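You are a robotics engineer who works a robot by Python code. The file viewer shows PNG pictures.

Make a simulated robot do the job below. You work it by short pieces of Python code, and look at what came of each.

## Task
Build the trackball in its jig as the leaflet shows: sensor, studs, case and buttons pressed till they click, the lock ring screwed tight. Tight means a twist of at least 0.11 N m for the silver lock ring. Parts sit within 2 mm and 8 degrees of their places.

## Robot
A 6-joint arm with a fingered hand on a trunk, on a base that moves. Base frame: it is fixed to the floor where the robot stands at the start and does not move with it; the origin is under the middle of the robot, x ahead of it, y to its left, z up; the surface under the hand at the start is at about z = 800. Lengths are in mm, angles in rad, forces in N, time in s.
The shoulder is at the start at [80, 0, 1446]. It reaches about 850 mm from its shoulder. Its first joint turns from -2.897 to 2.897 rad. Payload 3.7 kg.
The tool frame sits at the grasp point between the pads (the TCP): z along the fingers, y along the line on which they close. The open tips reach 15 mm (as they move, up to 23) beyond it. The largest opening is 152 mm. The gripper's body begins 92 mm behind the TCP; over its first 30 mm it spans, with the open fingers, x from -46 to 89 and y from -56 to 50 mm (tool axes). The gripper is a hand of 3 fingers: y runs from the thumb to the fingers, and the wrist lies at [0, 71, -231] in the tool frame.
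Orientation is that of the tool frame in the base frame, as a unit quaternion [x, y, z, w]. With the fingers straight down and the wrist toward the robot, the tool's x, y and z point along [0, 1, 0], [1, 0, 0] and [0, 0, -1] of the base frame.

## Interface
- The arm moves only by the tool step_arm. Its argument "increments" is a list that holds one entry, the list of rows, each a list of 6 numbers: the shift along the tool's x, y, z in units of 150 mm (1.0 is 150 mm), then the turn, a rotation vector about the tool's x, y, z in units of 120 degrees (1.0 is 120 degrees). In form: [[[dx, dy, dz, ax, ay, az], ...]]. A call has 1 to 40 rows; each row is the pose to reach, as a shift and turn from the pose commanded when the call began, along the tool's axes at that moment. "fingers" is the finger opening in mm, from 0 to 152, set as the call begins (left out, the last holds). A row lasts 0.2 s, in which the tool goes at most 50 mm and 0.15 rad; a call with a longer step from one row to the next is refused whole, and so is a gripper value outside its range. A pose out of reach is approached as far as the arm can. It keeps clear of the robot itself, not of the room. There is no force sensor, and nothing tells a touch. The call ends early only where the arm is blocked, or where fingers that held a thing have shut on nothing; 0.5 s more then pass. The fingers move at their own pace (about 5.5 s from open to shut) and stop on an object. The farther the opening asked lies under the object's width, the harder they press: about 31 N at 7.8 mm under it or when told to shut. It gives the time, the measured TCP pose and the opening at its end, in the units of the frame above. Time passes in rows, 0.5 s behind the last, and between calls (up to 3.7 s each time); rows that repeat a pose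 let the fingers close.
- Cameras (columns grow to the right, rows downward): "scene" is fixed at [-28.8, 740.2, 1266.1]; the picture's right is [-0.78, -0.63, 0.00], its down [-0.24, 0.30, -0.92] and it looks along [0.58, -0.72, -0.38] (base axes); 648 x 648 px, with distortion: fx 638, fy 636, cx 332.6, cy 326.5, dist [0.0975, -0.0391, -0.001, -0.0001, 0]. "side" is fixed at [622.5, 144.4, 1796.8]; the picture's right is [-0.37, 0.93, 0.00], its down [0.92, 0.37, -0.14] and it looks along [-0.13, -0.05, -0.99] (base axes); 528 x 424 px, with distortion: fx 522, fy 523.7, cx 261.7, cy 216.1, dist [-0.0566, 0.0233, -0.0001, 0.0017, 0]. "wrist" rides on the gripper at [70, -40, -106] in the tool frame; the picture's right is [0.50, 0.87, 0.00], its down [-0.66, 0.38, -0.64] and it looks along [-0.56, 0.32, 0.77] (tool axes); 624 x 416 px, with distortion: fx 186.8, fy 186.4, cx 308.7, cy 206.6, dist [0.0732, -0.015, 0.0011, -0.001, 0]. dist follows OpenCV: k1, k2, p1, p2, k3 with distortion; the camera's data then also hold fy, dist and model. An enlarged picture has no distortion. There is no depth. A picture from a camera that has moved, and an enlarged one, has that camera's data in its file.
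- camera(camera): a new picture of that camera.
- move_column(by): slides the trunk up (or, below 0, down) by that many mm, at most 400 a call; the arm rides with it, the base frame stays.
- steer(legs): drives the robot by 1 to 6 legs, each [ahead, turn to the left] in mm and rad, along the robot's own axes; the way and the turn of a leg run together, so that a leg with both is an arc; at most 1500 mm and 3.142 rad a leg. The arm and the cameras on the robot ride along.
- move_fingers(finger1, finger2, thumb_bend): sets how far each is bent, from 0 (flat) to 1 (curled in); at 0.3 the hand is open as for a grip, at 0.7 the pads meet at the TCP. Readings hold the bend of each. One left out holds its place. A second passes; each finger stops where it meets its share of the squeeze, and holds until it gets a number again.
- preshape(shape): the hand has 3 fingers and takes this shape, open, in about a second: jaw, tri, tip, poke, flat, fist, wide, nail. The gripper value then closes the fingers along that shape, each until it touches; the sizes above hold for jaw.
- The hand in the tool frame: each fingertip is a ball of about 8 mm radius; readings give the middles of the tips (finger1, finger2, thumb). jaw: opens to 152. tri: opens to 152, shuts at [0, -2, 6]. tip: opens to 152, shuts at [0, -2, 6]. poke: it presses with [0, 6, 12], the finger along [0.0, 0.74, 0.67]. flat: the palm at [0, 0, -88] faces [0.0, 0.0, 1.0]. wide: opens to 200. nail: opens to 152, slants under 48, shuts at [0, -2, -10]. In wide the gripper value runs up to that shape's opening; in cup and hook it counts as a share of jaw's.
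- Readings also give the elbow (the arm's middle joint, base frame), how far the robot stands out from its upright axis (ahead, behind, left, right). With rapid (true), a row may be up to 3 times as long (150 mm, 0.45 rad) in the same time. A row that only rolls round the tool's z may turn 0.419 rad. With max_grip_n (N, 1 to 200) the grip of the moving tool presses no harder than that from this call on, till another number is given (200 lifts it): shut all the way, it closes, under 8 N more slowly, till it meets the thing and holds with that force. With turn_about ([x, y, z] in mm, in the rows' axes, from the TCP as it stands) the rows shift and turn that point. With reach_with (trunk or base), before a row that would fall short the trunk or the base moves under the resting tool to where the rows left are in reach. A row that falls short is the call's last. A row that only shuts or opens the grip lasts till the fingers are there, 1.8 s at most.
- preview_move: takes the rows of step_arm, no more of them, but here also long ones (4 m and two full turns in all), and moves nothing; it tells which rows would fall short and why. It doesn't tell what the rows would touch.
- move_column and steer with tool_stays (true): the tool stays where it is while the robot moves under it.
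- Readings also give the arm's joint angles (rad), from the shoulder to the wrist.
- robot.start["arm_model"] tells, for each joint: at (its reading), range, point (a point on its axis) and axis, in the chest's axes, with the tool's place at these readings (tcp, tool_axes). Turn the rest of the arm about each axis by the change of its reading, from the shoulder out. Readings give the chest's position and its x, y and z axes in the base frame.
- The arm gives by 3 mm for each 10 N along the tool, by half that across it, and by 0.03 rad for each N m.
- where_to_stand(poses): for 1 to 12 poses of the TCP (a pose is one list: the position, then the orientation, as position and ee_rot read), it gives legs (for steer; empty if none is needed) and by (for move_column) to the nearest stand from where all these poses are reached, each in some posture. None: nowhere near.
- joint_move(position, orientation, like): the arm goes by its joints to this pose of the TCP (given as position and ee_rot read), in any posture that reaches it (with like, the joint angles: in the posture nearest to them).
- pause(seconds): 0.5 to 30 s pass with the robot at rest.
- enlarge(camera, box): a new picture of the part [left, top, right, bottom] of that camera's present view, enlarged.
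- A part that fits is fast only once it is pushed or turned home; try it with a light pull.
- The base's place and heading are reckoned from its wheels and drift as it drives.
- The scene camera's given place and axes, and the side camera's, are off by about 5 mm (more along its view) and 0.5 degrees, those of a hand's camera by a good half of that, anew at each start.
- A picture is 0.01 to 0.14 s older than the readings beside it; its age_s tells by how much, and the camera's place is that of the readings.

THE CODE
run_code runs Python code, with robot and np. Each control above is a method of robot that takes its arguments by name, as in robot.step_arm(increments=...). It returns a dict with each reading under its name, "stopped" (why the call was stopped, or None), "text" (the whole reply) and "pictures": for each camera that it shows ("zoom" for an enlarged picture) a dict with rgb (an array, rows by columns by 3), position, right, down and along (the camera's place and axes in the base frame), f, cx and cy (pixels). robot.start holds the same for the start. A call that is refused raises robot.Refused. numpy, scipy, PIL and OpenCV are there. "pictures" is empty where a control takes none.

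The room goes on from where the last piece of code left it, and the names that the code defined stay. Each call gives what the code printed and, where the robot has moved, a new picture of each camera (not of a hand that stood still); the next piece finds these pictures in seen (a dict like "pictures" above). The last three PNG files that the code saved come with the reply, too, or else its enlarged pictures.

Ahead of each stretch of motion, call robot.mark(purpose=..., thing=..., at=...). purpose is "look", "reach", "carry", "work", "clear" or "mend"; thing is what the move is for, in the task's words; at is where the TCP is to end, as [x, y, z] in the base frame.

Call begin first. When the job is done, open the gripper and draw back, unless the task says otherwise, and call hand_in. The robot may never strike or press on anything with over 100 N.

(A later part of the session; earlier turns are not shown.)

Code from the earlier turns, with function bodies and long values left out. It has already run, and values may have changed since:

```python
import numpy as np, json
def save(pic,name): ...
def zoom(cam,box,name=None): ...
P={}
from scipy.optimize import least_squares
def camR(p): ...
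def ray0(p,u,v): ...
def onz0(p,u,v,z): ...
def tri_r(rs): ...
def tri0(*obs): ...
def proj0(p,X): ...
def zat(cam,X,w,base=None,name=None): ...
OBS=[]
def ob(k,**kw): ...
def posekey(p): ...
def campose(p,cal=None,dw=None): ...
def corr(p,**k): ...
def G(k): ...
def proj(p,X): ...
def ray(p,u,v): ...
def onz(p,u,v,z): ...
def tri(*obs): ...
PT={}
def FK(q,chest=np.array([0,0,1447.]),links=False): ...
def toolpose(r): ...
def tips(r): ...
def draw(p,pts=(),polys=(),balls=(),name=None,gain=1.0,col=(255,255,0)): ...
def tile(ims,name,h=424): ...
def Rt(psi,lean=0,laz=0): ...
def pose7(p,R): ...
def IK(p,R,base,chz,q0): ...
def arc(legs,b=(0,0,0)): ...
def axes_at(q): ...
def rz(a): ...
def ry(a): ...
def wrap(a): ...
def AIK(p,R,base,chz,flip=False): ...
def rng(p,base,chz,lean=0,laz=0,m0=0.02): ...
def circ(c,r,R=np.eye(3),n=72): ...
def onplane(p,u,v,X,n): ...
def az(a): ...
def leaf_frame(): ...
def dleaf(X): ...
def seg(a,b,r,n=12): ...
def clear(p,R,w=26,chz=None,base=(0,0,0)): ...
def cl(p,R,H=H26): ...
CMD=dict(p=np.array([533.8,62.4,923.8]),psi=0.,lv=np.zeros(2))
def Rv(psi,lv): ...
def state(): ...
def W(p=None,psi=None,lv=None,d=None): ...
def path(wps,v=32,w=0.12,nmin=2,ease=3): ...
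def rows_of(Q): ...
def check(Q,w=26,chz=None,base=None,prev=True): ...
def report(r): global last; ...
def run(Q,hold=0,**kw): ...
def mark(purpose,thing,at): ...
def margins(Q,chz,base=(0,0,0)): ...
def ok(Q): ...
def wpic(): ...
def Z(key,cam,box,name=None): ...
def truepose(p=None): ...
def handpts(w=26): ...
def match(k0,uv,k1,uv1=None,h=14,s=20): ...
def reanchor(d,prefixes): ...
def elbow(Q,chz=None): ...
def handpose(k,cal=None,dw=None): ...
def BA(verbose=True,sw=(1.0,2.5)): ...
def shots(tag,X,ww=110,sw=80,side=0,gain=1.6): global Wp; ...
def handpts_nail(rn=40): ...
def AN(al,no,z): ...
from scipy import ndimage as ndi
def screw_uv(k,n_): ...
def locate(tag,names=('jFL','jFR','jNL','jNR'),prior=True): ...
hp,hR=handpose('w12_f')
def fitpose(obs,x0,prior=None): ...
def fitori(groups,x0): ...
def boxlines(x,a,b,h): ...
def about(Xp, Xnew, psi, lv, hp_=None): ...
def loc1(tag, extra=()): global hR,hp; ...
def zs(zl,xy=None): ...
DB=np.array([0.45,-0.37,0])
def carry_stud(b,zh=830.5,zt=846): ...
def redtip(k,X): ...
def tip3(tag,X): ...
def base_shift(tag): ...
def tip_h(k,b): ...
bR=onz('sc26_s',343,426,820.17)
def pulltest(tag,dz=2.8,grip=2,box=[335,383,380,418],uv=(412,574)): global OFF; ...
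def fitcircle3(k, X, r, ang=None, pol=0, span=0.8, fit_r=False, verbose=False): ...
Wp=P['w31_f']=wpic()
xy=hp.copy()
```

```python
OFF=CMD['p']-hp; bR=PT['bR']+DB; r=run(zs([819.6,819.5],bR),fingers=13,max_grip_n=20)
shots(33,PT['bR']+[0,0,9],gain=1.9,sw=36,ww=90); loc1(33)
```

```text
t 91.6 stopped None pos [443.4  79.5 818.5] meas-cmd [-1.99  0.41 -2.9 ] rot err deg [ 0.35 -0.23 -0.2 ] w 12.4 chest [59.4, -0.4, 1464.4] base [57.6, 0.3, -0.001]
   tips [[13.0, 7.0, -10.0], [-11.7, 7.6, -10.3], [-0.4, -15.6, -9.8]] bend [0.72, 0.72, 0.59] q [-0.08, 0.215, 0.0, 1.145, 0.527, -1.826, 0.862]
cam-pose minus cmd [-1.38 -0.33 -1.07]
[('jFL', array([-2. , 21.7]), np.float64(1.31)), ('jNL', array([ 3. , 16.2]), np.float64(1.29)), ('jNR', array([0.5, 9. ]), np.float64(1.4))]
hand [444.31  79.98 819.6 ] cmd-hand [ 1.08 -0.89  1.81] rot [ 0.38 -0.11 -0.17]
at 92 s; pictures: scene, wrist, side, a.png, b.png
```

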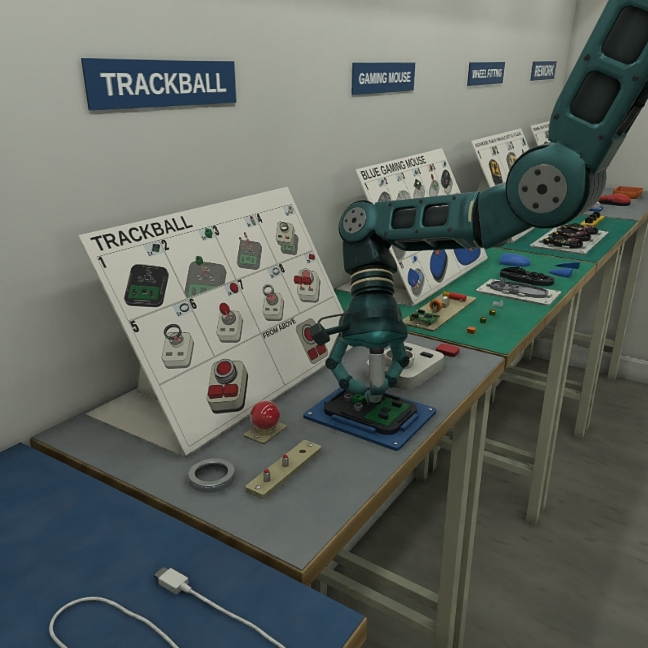

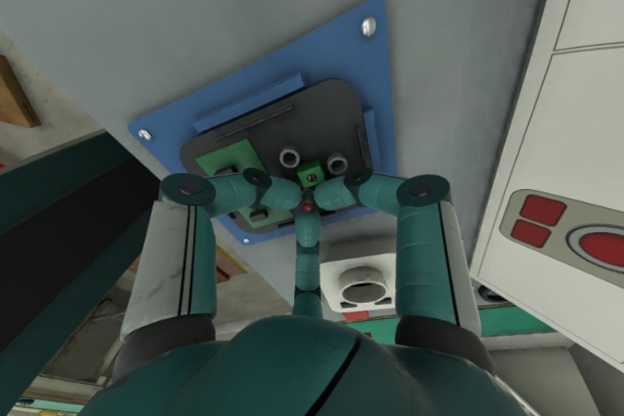

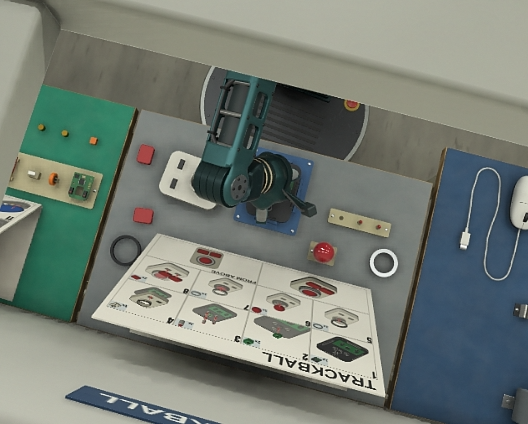

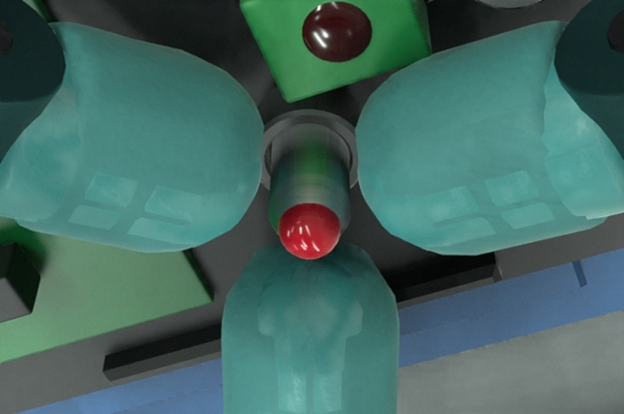

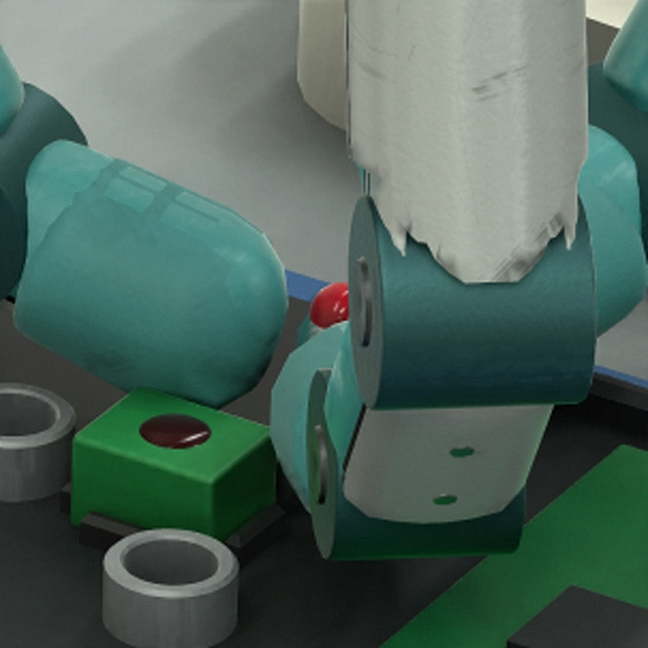

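```python
print(tri(('w33_s',*redtip('w33_s',np.r_[bR[:2],832])),('sc33_s',340,312)))
OFF=CMD['p']-hp; mark('mend','stud',np.r_[bR[:2],818])
r=run(zs([819.6,819.6,819.6,819,817.7,816.4,815.1,813.8,812.5]),fingers=0,max_grip_n=25)
shots(34,PT['bR']+[0,0,9],gain=1.9,sw=36,ww=90); loc1(34)
```

```text
(array([444.47,  79.91, 832.12]), array([0.13, 0.13]))
t 94.2 stopped None pos [443.6  78.8 815.8] meas-cmd [-1.79 -0.29  1.49] rot err deg [ 0.24 -0.27 -0.1 ] w 4.0 chest [57.6, 0.0, 1464.2] base [57.6, 0.3, -0.001]
   tips [[8.3, 4.5, -10.5], [-8.0, 5.2, -10.8], [-0.7, -9.4, -10.3]] bend [0.75, 0.75, 0.92] q [-0.08, 0.222, 0.0, 1.121, 0.525, -1.81, 0.853]
cam-pose minus cmd [-1.51  1.39  2.38]
[('jFL', array([-7.7, -2.7]), np.float64(1.33)), ('jNL', array([-5. ,  0.1]), np.float64(1.32)), ('jNR', array([-3.5,  0.2]), np.float64(1.42))]
hand [444.36  80.25 816.63] cmd-hand [ 1.03 -1.16 -2.33] rot [ 0.34 -0.22 -0.18]
at 94 s; pictures: scene, wrist, side, a.png, b.png
```

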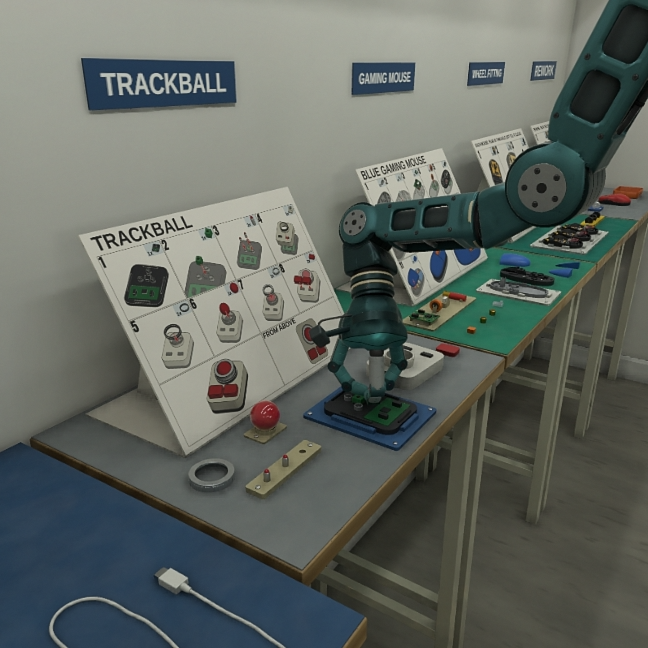

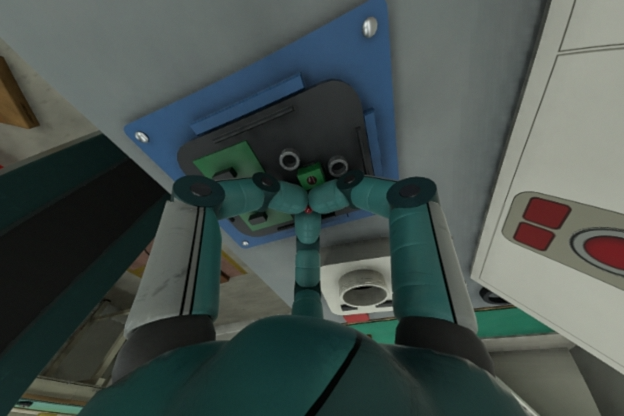

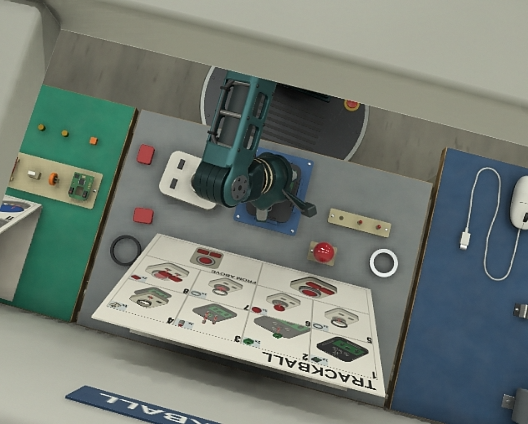

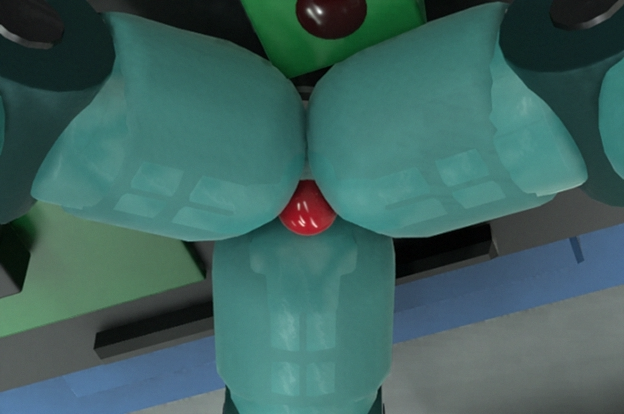

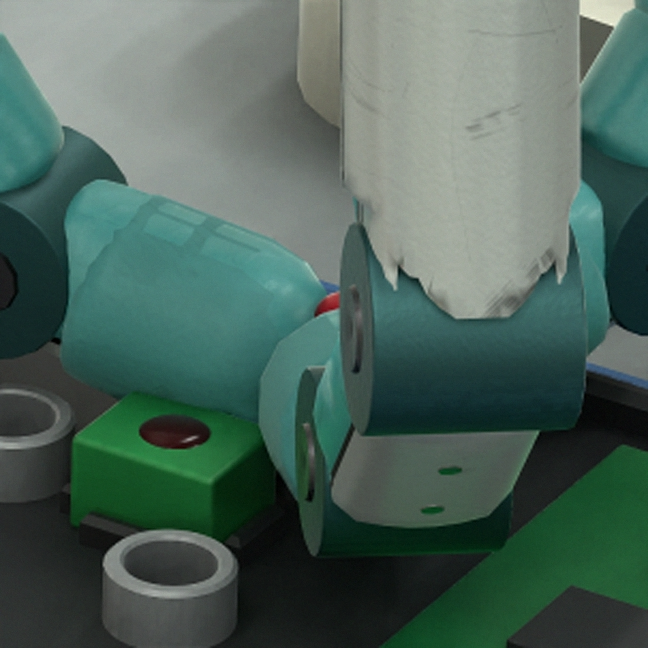

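```python
def tipview(tag,X,w=14):
    P[f'sc{tag}_t']=zat('scene',np.r_[X[:2],831],w); return draw(f'sc{tag}_t',gain=1.8)
i1=tipview(34,bR)
r=run(zs([811.3,810.2,809.3])); P['w35_f']=wpic(); loc1(35)
i2=tipview(35,bR); tile([i1,i2],'a.png',500)
def redtop(k):
    im=P[k]['rgb'].astype(float); m=(im[...,0]-im[...,1])/(im[...,0]+im[...,1]+10)>0.15; m&=im[...,0]>50; m=ndi.binary_opening(m,iterations=2); lab,nl=ndi.label(m); i=1+np.argmax([(lab==j).sum() for j in range(1,nl+1)]); ys,xs=np.nonzero(lab==i); return xs.min(),ys.min()
for k in ('sc27_s','sc33_s','sc34_t','sc35_t'):
    pass
for k in ('sc34_t','sc35_t'): u=redtop(k); print(k,u,onplane(k,*u,bR,az(126)))
print(onplane('sc27_s',313,295,bR,az(126)),onplane('sc33_s',310,282,bR,az(126)))
```

```text
t 95.0 stopped None pos [444.8  79.4 815.8] meas-cmd [-0.59  0.31  4.69] rot err deg [ 0.3  -0.12 -0.1 ] w 4.8 chest [56.5, -0.1, 1464.0] base [57.6, 0.3, -0.001]
   tips [[8.3, 4.5, -10.5], [-8.6, 4.7, -11.0], [-0.7, -9.4, -10.3]] bend [0.75, 0.75, 0.92] q [-0.08, 0.225, 0.0, 1.11, 0.525, -1.806, 0.848]
[('jFL', array([-9. , -1.1]), np.float64(1.32)), ('jNL', array([-4.7,  0.9]), np.float64(1.31)), ('jNR', array([-3.6,  0.3]), np.float64(1.42))]
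hand [444.43  80.26 816.11] cmd-hand [ 0.96 -1.17 -5.  ] rot [ 0.42 -0.27 -0.11]
sc34_t (np.int64(320), np.int64(308)) [446.12  81.01 833.87]
sc35_t (np.int64(320), np.int64(308)) [446.12  81.01 833.87]
[446.63  81.38 833.59] [446.89  81.56 834.91]
at 95 s; pictures: scene, wrist, side, a.png
```

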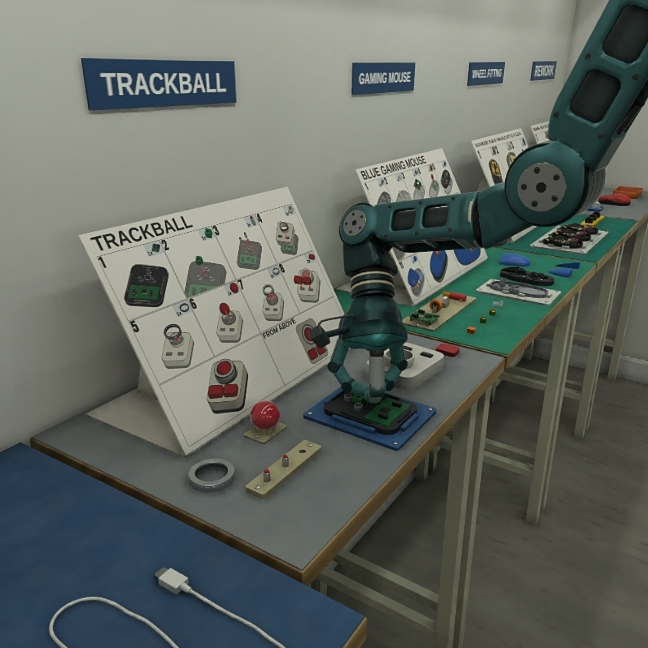

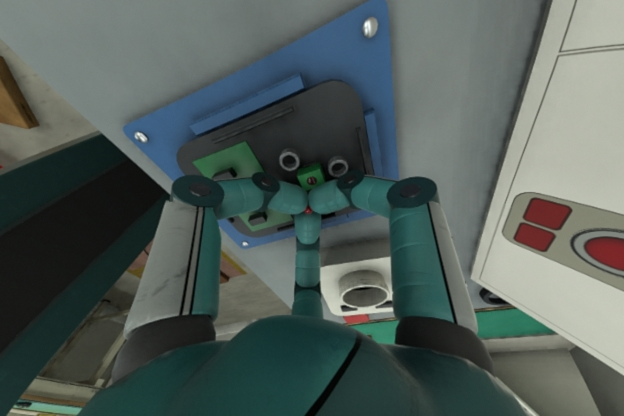

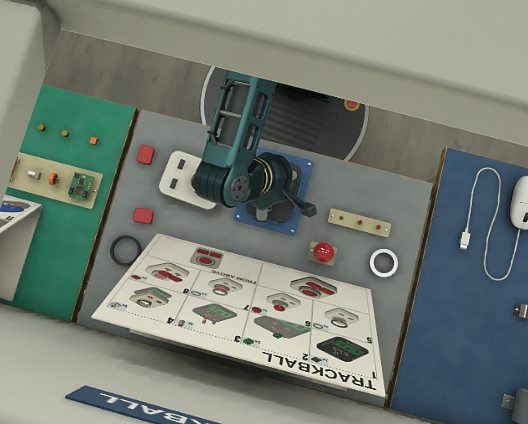

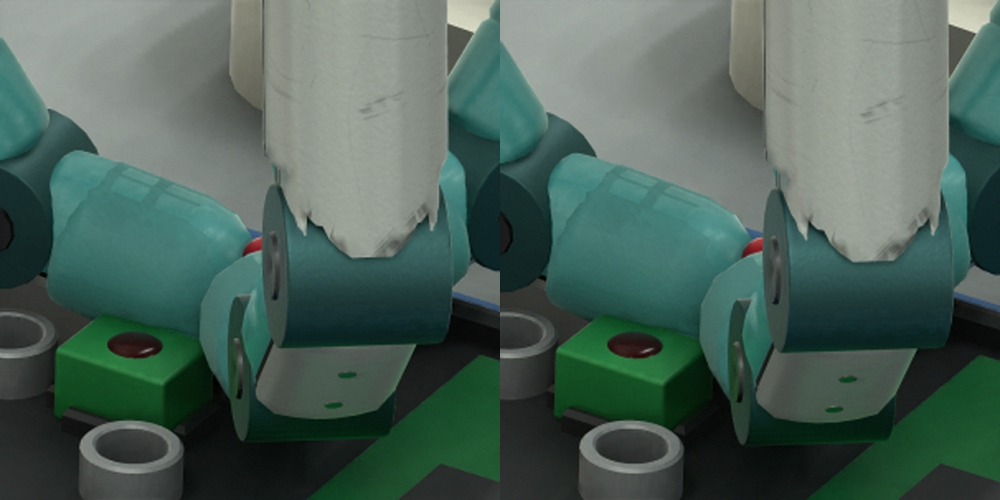

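```python
BOX=[335,383,380,418]
def pullcheck(tag,z0,z1,grip=2,X=None):
    run(zs(np.linspace(CMD['p'][2]-OFF[2],z0,4)[1:]),fingers=0,max_grip_n=grip); Z(f'sc{tag}_p0','scene',BOX); P[f'w{tag}a_f']=wpic(); loc1(f'{tag}a'); Z(f'w{tag}a_s','wrist',[278,175,338,215])
    run(zs(np.linspace(z0,z1,4)[1:])); Z(f'sc{tag}_p1','scene',BOX); P[f'w{tag}b_f']=wpic(); loc1(f'{tag}b'); Z(f'w{tag}b_s','wrist',[278,175,338,215])
    print('base moved px',[match(f'sc{tag}_p0',uv,f'sc{tag}_p1',h=28,s=30)[0]-uv for uv in ((412,574),(90,500))])
    tile([draw(f'sc{tag}_p0',gain=2),draw(f'sc{tag}_p1',gain=2)],'a.png',648); tile([draw(f'w{tag}a_s',gain=2),draw(f'w{tag}b_s',gain=2)],'b.png',414)
pullcheck(36,816.5,819.3)
```

```text
t 95.9 stopped None pos [444.2  79.9 816.4] meas-cmd [-1.19  0.81 -1.91] rot err deg [ 0.24 -0.27 -0.2 ] w 5.3 chest [60.2, -0.0, 1465.0] base [57.6, 0.3, -0.001]
   tips [[9.1, 4.7, -10.4], [-8.4, 5.6, -10.3], [0.4, -9.7, -10.0]] bend [0.74, 0.74, 0.91] q [-0.08, 0.218, 0.0, 1.133, 0.525, -1.817, 0.857]
[('jFL', array([-2.5, 17.1]), np.float64(1.29)), ('jNL', array([3.7, 8.2]), np.float64(1.3)), ('jNR', array([-0.6,  3.6]), np.float64(1.41))]
hand [444.58  80.22 817.26] cmd-hand [ 0.81 -1.13  1.05] rot [ 0.35 -0.11 -0.22]
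t 97.0 stopped None pos [445.   79.5 818.1] meas-cmd [-0.39  0.41 -3.01] rot err deg [ 0.15 -0.06 -0.2 ] w 4.7 chest [60.4, 0.4, 1465.2] base [57.6, 0.3, -0.001]
   tips [[9.1, 4.7, -10.4], [-8.4, 5.6, -10.3], [-0.5, -11.1, -10.4]] bend [0.74, 0.74, 0.61] q [-0.079, 0.218, 0.0, 1.138, 0.527, -1.824, 0.859]
[('jFL', array([-18.2,  22.8]), np.float64(1.27)), ('jNL', array([5.1, 8.8]), np.float64(1.27)), ('jNR', array([-2.3, -0.1]), np.float64(1.4))]
hand [444.51  79.89 818.73] cmd-hand [ 0.88 -0.8   2.37] rot [ 0.33 -0.07 -0.15]
base moved px [array([  1.58, -10.16]), array([  0.22, -11.04])]
at 97 s; pictures: scene, wrist, side, a.png, b.png
```

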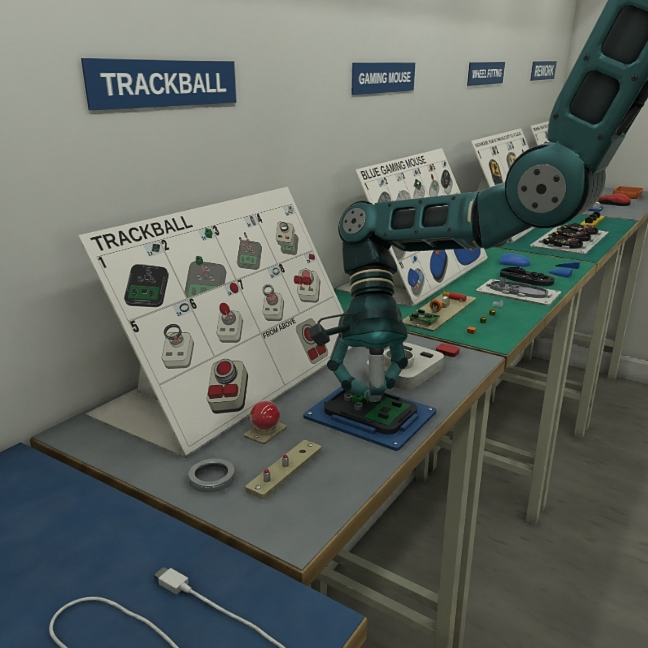

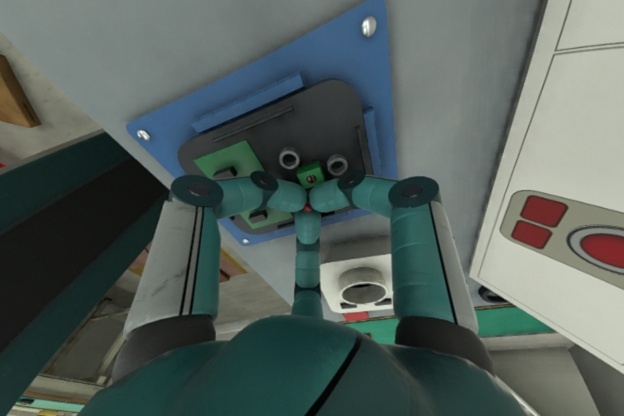

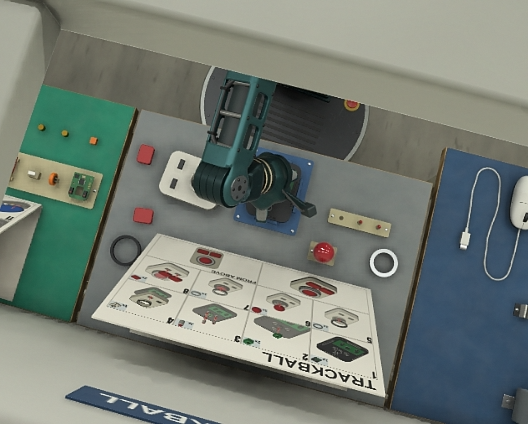

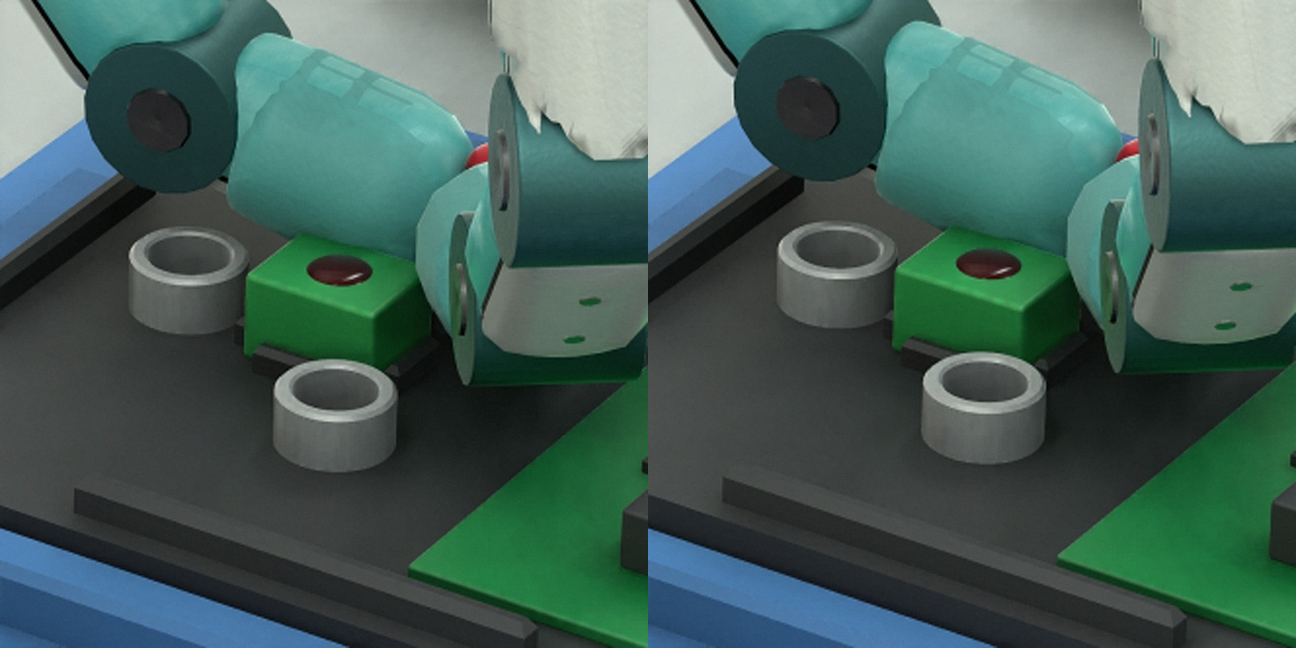

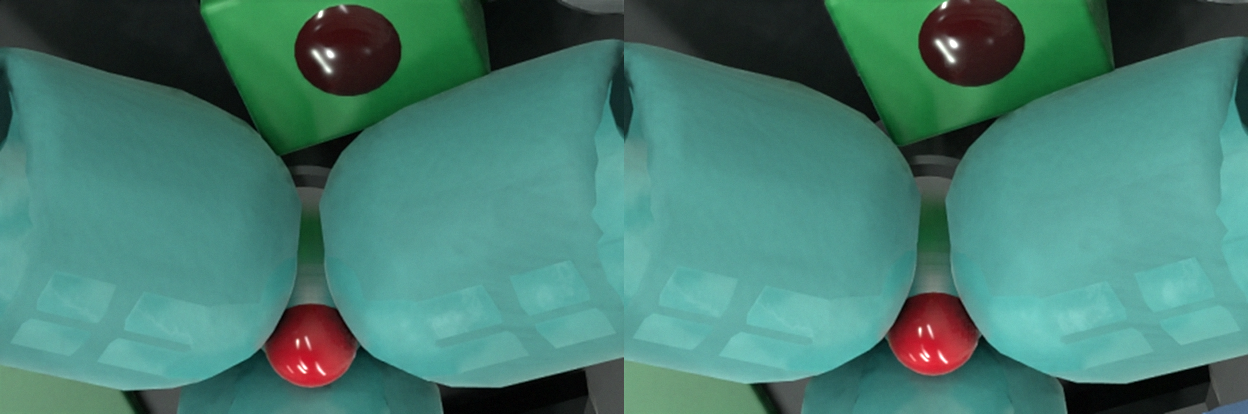

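```python
def next_stud(sn,psi,tag):
    global OFF
    mark('clear','stud',hp+[0,0,20]); run(zs([817.6,817,817.6]),fingers=16,max_grip_n=20)
    s=PT[sn]; g=np.r_[s[:2],808.3]; mark('reach','stud',g); O=np.array([0.6,-0.2,1.9]); s0=state()
    Q=path([W(d=[0,0,12]),W(d=[0,1.5,24]),W(np.r_[(s0[:2]+s[:2])/2,850],(psi+s0[3])/2),W(g+O+[0,-1,22],psi),W(g+O,psi)],v=30,ease=9); assert ok(Q)
    run(Q); shots(tag,s,gain=1.8,sw=50,ww=130)
    Z(f'si{tag}_seat','side',[255,184,291,213]); Z(f'sc{tag}_seat','scene',BOX); tile([draw(f'sc{tag}_seat',gain=2),draw(f'si{tag}_seat',gain=1.5)],'c.png')
next_stud('s2',-53.3,37)
```

```text
t 98.0 stopped None pos [444.6  78.7 816.1] meas-cmd [-0.79 -0.39 -3.31] rot err deg [ 0.3  -0.12 -0.2 ] w 15.1 chest [60.6, -0.0, 1465.2] base [57.6, 0.3, -0.001]
   tips [[14.1, 7.9, -9.7], [-13.2, 7.6, -10.3], [0.4, -17.3, -10.4]] bend [0.72, 0.72, 0.58] q [-0.08, 0.22, 0.0, 1.129, 0.525, -1.815, 0.855]
t 101.5 stopped None pos [431.2 268.5 807.3] meas-cmd [ 0.77 -0.75 -2.9 ] rot err deg [-0.   -0.36  0.13] w 16.0 chest [60.5, 0.2, 1465.2] base [57.6, 0.3, -0.001]
   tips [[14.1, 7.9, -9.7], [-13.4, 8.1, -10.2], [0.4, -17.3, -10.4]] bend [0.71, 0.72, 0.58] q [-0.571, 0.377, 0.0, 0.852, 0.714, -1.351, 1.29]
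cam-pose minus cmd [ 0.68  0.5  -1.18]
at 102 s; pictures: scene, wrist, side, a.png, b.png, c.png
```

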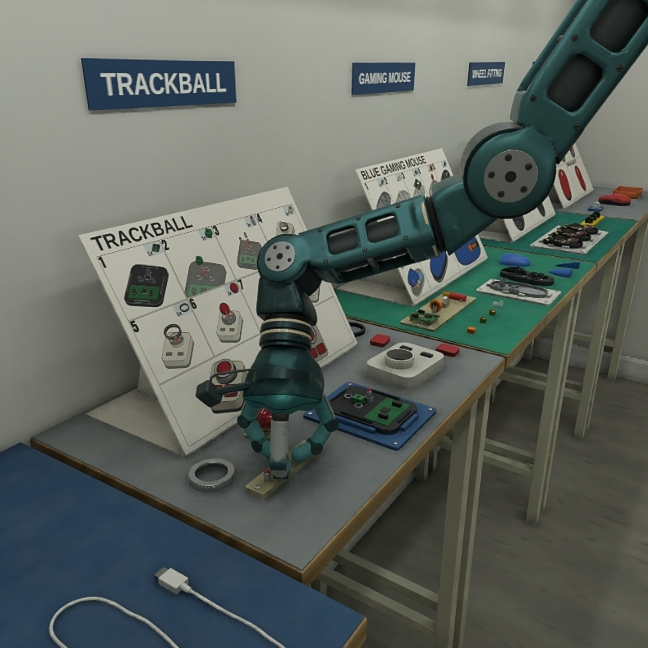

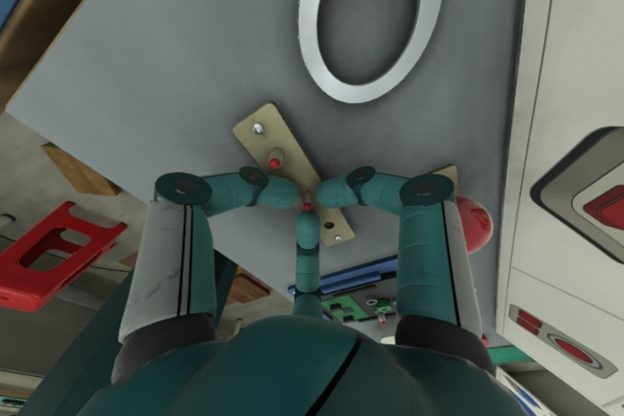

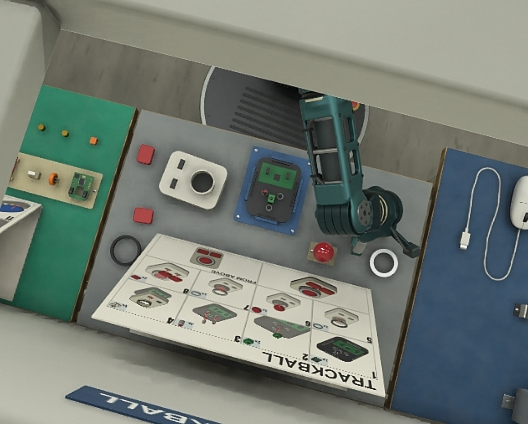

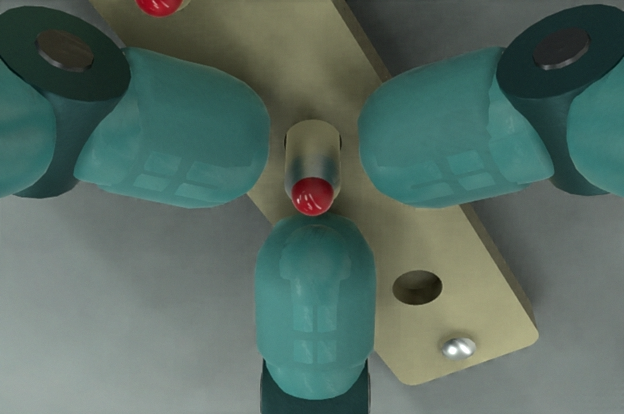

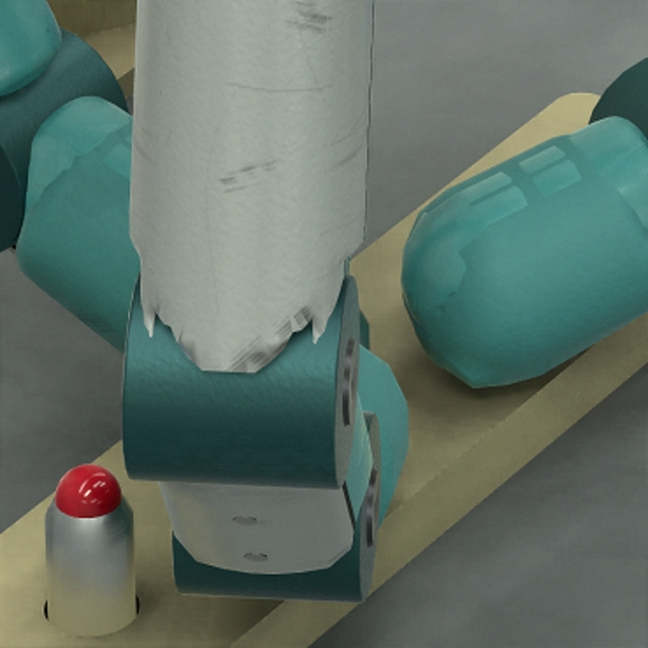

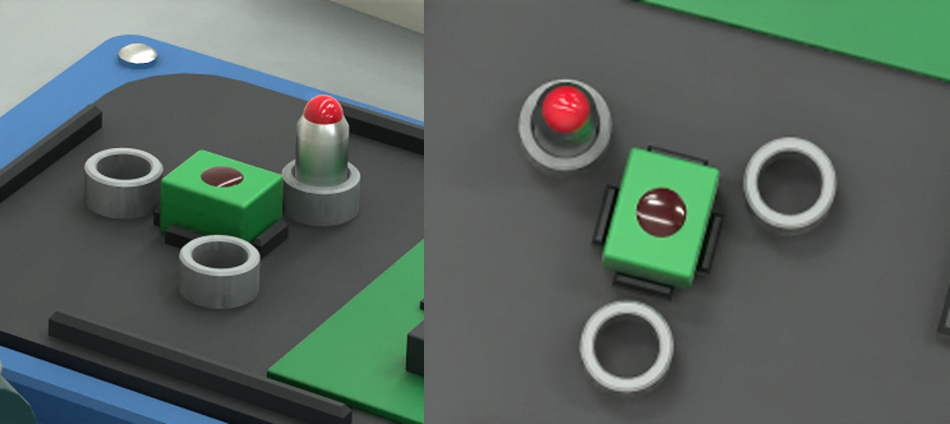

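```python
def baseDB(tag,names=('bL','bF')):
    out=[]
    for nm,uv in (('bL',(370,181)),('bF',(207,343))):
        if nm in names: u,sc=match('si1_seat',uv,f'si{tag}_seat',h=40); out.append(onz(f'si{tag}_seat',*u,820.2)-onz('si1_seat',*uv,820.2))
    return np.mean(out,0)
DB=baseDB(37); print(DB)
P['w37_r2']=zat('wrist',(PT['r2']+PT['s3'])/2,104,Wp); draw('w37_r2',[PT['r2'],PT['s3']],name='a.png')
loc1(37,[('w37_s','s2',*redtip('w37_s',PT['s2']),1.2),('w37_s','r1',458,348,1.5),('w37_r2','s3',*redtip('w37_r2',PT['s3']),2)]); print(PT['s2']-hp)
print('seated tip',tri(('sc37_seat',*redtip('sc37_seat',np.r_[bR[:2],831])),('si37_seat',566-424,109)))
```

```text
[ 0.46 -0.37  0.  ]
[]
hand [430.35 269.92 809.11] cmd-hand [ 0.08 -0.67  1.09] rot [ 0.09 -0.41  0.09]
[-0.52 -0.47 11.6 ]
seated tip (array([444.22,  79.67, 830.75]), array([0.04, 0.04]))
at 102 s; pictures: a.png
```

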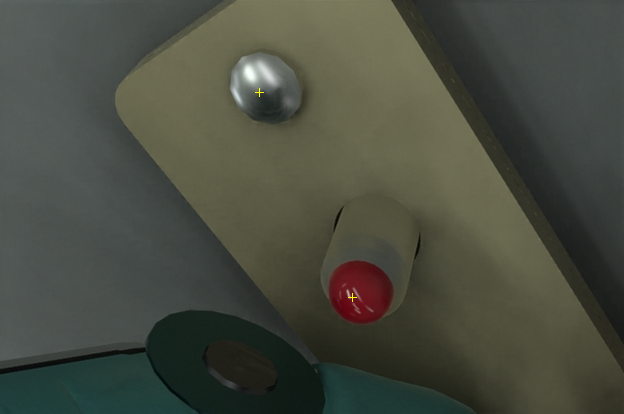

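```python
loc1(37,[('w37_r2','r2',266,88,1.5)]); print(PT['s2']-hp)
OFF=CMD['p']-hp; xy=PT['s2']-hR@[-0.25,0.4,0]
r=run(zs([808.2,807.8,807.8,807.8],xy),fingers=0,max_grip_n=4); assert 3.5<r['width']<8
OFF=np.array([1.0,-0.5,1.8])-hR@[-0.15,0.3,0]
r=carry_stud('bF',zh=827,zt=850); shots(38,PT['bF']+[0,0,9],gain=2.2,sw=36,ww=60); loc1(38)
def stud_overlay(tag,b):
    k=f'w{tag}_s'; tip=onz(k,*redtip(k,hp+[0,0,12.4]),hp[2]+12.4); print('tip',tip,'in hand',(tip-hp)@hR,'boss',PT[b]+DB)
    draw(k,polys=[circ(np.r_[tip[:2],tip[2]-15.6],3.9),circ(PT[b]+DB,5.7),circ(PT[b]+DB,4.2)],name='c.png',gain=2.2); return tip
tip=stud_overlay(38,'bF')
```

```text
[('jNL', array([-6.9,  0. ]), np.float64(0.67))]
hand [430.33 269.63 808.8 ] cmd-hand [ 0.1  -0.39  1.4 ] rot [ 0.01 -0.44  0.37]
[-0.5  -0.19 11.92]
t 103.1 stopped None pos [430.8 269.4 807.5] meas-cmd [ 0.91 -0.13 -1.7 ] rot err deg [ 0.04 -0.47  0.02] w 4.9 chest [60.5, 0.1, 1465.2] base [57.6, 0.3, -0.001]
   tips [[9.2, 4.2, -10.0], [-8.5, 5.5, -9.8], [0.4, -11.0, -9.5]] bend [0.74, 0.74, 0.61] q [-0.571, 0.379, 0.0, 0.845, 0.714, -1.347, 1.286]
t 106.9 stopped None pos [468.6  97.1 826.3] meas-cmd [-0.77 -0.55 -2.5 ] rot err deg [ 0.04 -0.47  0.02] w 4.8 chest [60.5, -0.1, 1465.2] base [57.6, 0.3, -0.001]
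   tips [[9.2, 4.2, -10.0], [-8.5, 5.5, -9.8], [0.4, -11.0, -9.5]] bend [0.74, 0.74, 0.61] q [-0.108, 0.26, 0.0, 1.11, 0.595, -1.737, 1.023]
cam-pose minus cmd [ 1.01  0.26 -1.18]
[('jFL', array([16.9, -9.2]), np.float64(1.37)), ('jFR', array([7.3, 5.2]), np.float64(0.69)), ('jNL', array([ 8.6, -4.7]), np.float64(1.35)), ('jNR', array([ 6.6, -1.1]), np.float64(1.47))]
hand [469.07  98.1  827.18] cmd-hand [ 0.3  -0.45  1.62] rot [ 0.15 -0.19  0.25]
tip [468.1   96.25 839.58] in hand [ -1.83   0.9  -12.41] boss [468.44  97.82 820.18]
at 107 s; pictures: scene, wrist, side, a.png, b.png, c.png
```

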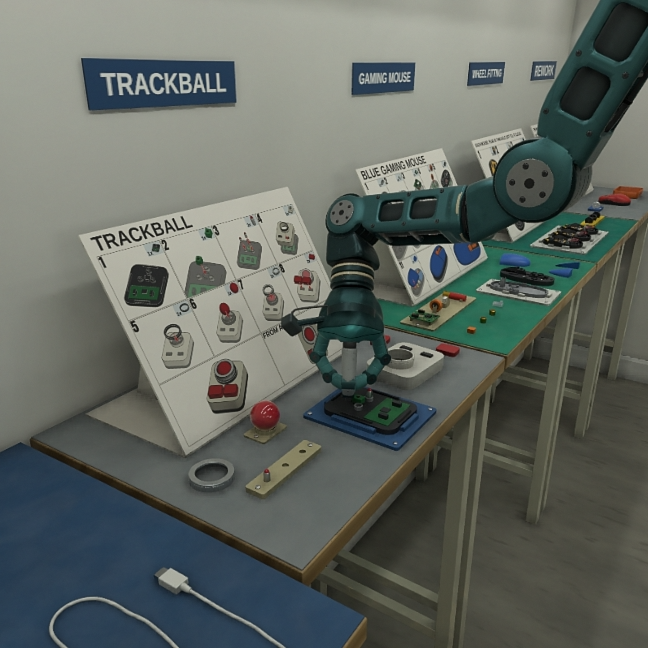

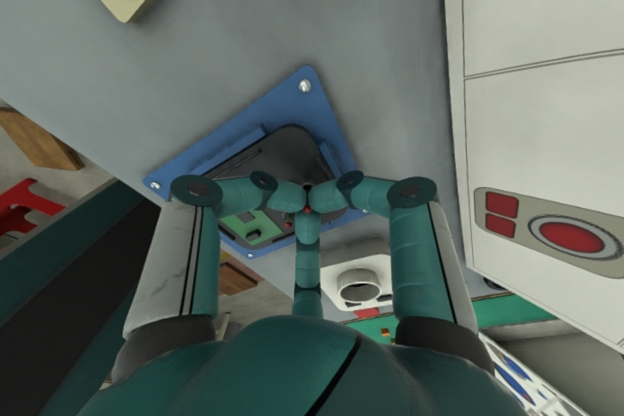

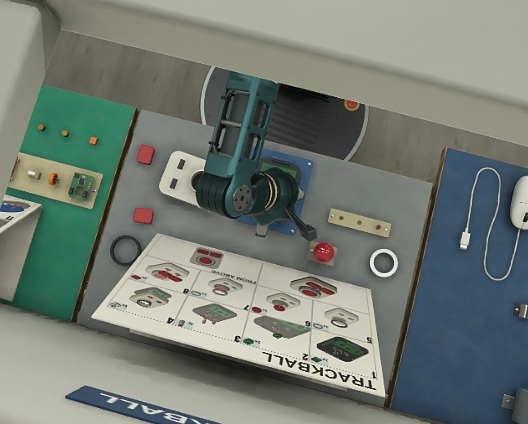

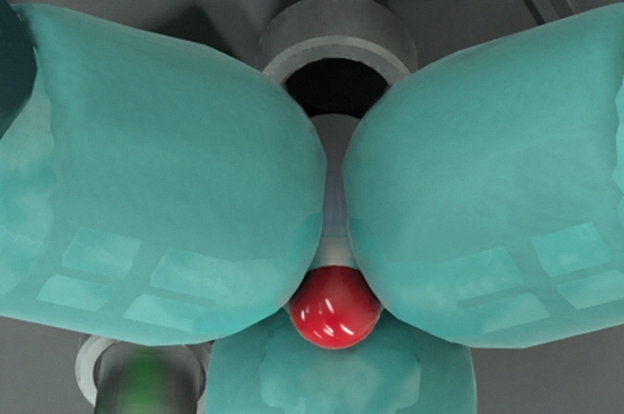

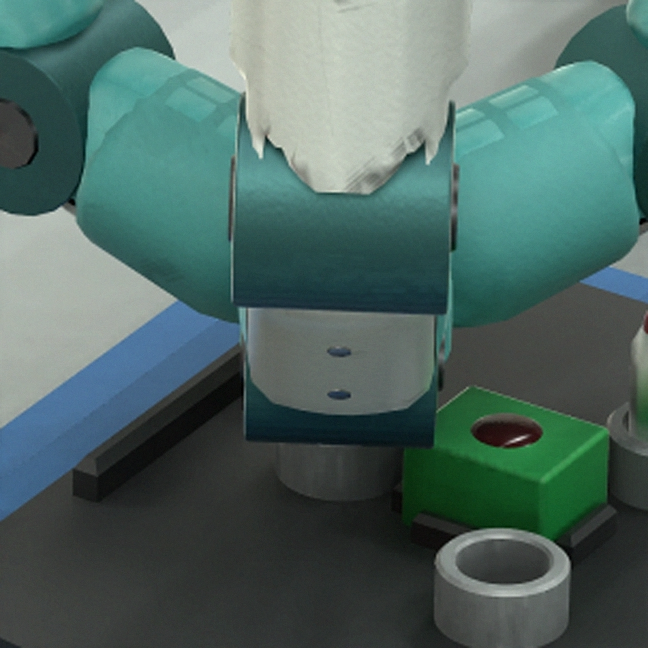

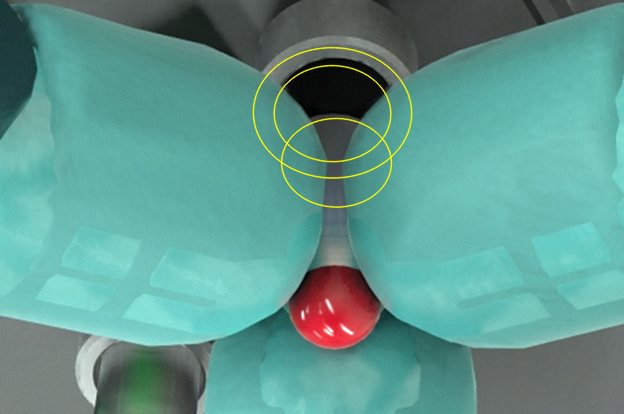

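```python
_su=screw_uv
def screw_uv(k,n_):
    b=_su(k,n_); return b if b and b[2]>1.2 else None
OBS[:]=[o for o in OBS if not(o[0].startswith('w38_') or o[0]=='w37_jNL')]
loc1(38)
def stud_overlay(tag,b):
    k=f'w{tag}_s'; tip=tip_h(k,hp+hR@[-0.3,0.5,0]) if False else None
    o,d=ray(k,*redtip(k,hp+[0,0,13])); c=hp+hR@[-0.3,0.5,0]; h=d[:2]/np.linalg.norm(d[:2]); tip=o+d*((c[:2]-o[:2])@h)/(d[:2]@h)
    ca=CMD['psi']+120; bb=fitcircle3(k,PT[b]+DB,4.25,np.arange(ca-50,ca+51,5),1,span=0.9,verbose=True)
    print('tip',tip,'in hand',(tip-hp)@hR,'boss model',PT[b]+DB,'seen',bb)
    draw(k,polys=[circ(np.r_[tip[:2],tip[2]-15.6],3.9),circ(bb,5.7),circ(bb,4.25)],name='c.png',gain=2.2); return tip,bb
tip,bb=stud_overlay(38,'bF'); foot=onz('w38_s',335,114,tip[2]-15.6)-3.9*az(66.7); print(foot)
```

```text
[('jFL', array([ 1.1, -5.6]), np.float64(1.35)), ('jFR', array([ 6.5, 17.3]), np.float64(1.43)), ('jNL', array([ 0.4, -0.4]), np.float64(1.34)), ('jNR', array([ 1.4, -0.2]), np.float64(1.46))]
hand [468.71  97.87 826.09] cmd-hand [ 0.66 -0.22  2.71] rot [0.23 0.15 0.22]
med res 0.014 21
tip [468.45  97.44 840.3 ] in hand [ -0.47   0.13 -14.21] boss model [468.44  97.82 820.18] seen [468.8   98.67 820.18]
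[468.31  97.52 824.7 ]
at 107 s; pictures: c.png
```

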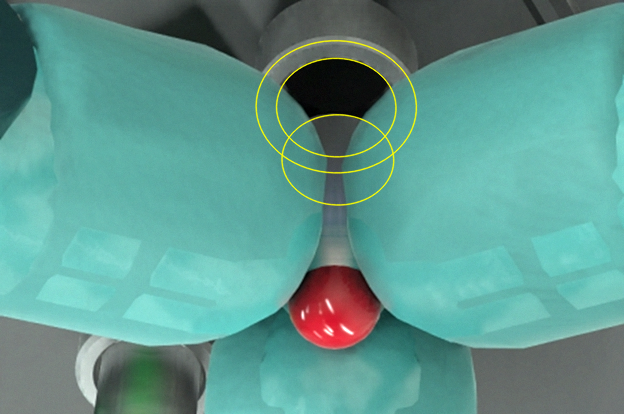

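```python
OBS[:]=[o for o in OBS if not o[0].startswith('w38_')]
_locate=locate; USE=['jFL','jNL','jNR']
def locate(tag): _locate(tag,USE)
loc1(38)
for k in ('si37_seat','sc37_seat'):
    print(k,fitcircle3(k,PT['bF']+DB,4.25,None,1,0.6,True),fitcircle3(k,PT['bF']+DB,5.7,None,-1,0.6,True))
print('w15',fitcircle3('w15_s',PT['bF'],4.25,np.arange(-60,61,5)+7,1,0.9,True))
tip,bb=stud_overlay(38,'bF'); foot=onz('w38_s',335,114,tip[2]-15.6)-3.9*az(66.7); print(foot)
tR=np.array([444.22,79.67,830.75]); P['w38_R']=zat('wrist',tR,60,Wp); print(onz('w38_R',*redtip('w38_R',tR),tR[2])-tR); draw('w38_R',balls=[(tR,2.7)],polys=[circ(PT['bR']+DB,5.7)],name='a.png',gain=2);
print('thumb lateral',(onplane('sc38_s',339,352,hp+hR@az(270)*55,az(126.7))-hp)@az(36.7))
```

```text
[('jFL', array([-2.1, -3. ]), np.float64(1.32)), ('jNL', array([ 0.6, -0.1]), np.float64(1.34)), ('jNR', array([ 0.3, -1.9]), np.float64(1.46))]
hand [468.71  97.82 827.33] cmd-hand [ 0.67 -0.17  1.47] rot [ 0.09 -0.34  0.13]
si37_seat (array([468.51,  97.84, 820.18]), np.float64(4.305123179061247)) (array([468.53,  97.87, 820.18]), np.float64(6.002858491011417))
sc37_seat (array([468.36,  97.89, 820.18]), np.float64(4.17829209391323)) (array([468.31,  97.96, 820.18]), np.float64(6.066858738539975))
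w15 (array([468.45,  98.39, 820.18]), np.float64(4.2233947731335695))
med res 0.008 21
tip [468.34  97.43 841.54] in hand [ -0.45   0.13 -14.22] boss model [468.44  97.82 820.18] seen [468.54  97.89 820.18]
[468.33  97.47 825.94]
[-0.05  0.12  0.  ]
thumb lateral -0.9560646839264492
at 107 s; pictures: c.png, a.png
```

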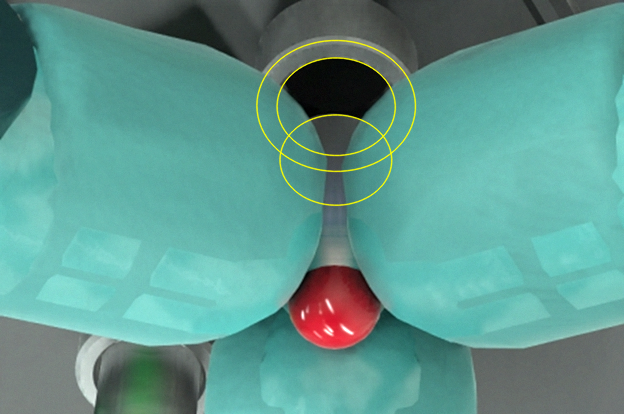

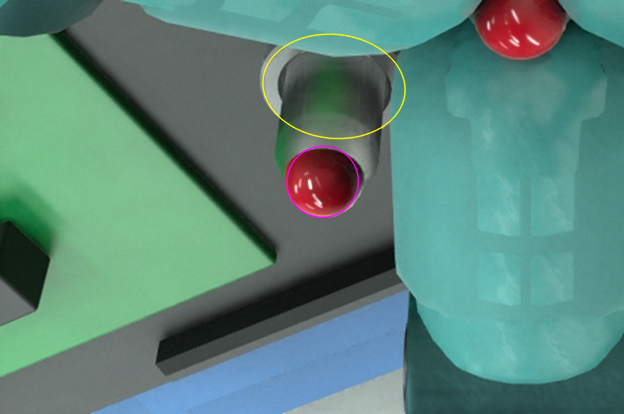

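```python
OFF=CMD['p']-hp; xy=hp+[0.1,0.3,0]; mark('carry','stud',np.r_[xy[:2],819.4])
r=run(zs([826,824.3,822.8,821.5,820.3,819.4],xy)); shots(39,PT['bF']+[0,0,9],gain=2.2,sw=36,ww=60); loc1(39); tip,bb=stud_overlay(39,'bF')
```

```text
t 108.4 stopped None pos [468.3  97.4 818.8] meas-cmd [-1.17 -0.55 -2.07] rot err deg [ 0.11 -0.33  0.13] w 5.0 chest [60.6, -0.0, 1465.2] base [57.6, 0.3, -0.001]
   tips [[9.0, 5.1, -9.0], [-9.1, 5.6, -10.1], [0.4, -11.0, -9.5]] bend [0.74, 0.74, 0.91] q [-0.11, 0.272, 0.0, 1.063, 0.593, -1.703, 1.004]
cam-pose minus cmd [ 0.22 -0.54  0.01]
[('jFL', array([14.8, 12.7]), np.float64(1.34)), ('jNL', array([ 7. , 10.7]), np.float64(1.34)), ('jNR', array([5.4, 9.5]), np.float64(1.48))]
hand [468.87  98.62 819.58] cmd-hand [ 0.6  -0.67  1.29] rot [ 0.19 -0.39  0.11]
med res 0.351 21
tip [468.78  98.1  833.76] in hand [ -0.28   0.37 -14.18] boss model [468.44  97.82 820.18] seen [468.28  98.46 820.18]
at 108 s; pictures: scene, wrist, side, a.png, b.png, c.png
```

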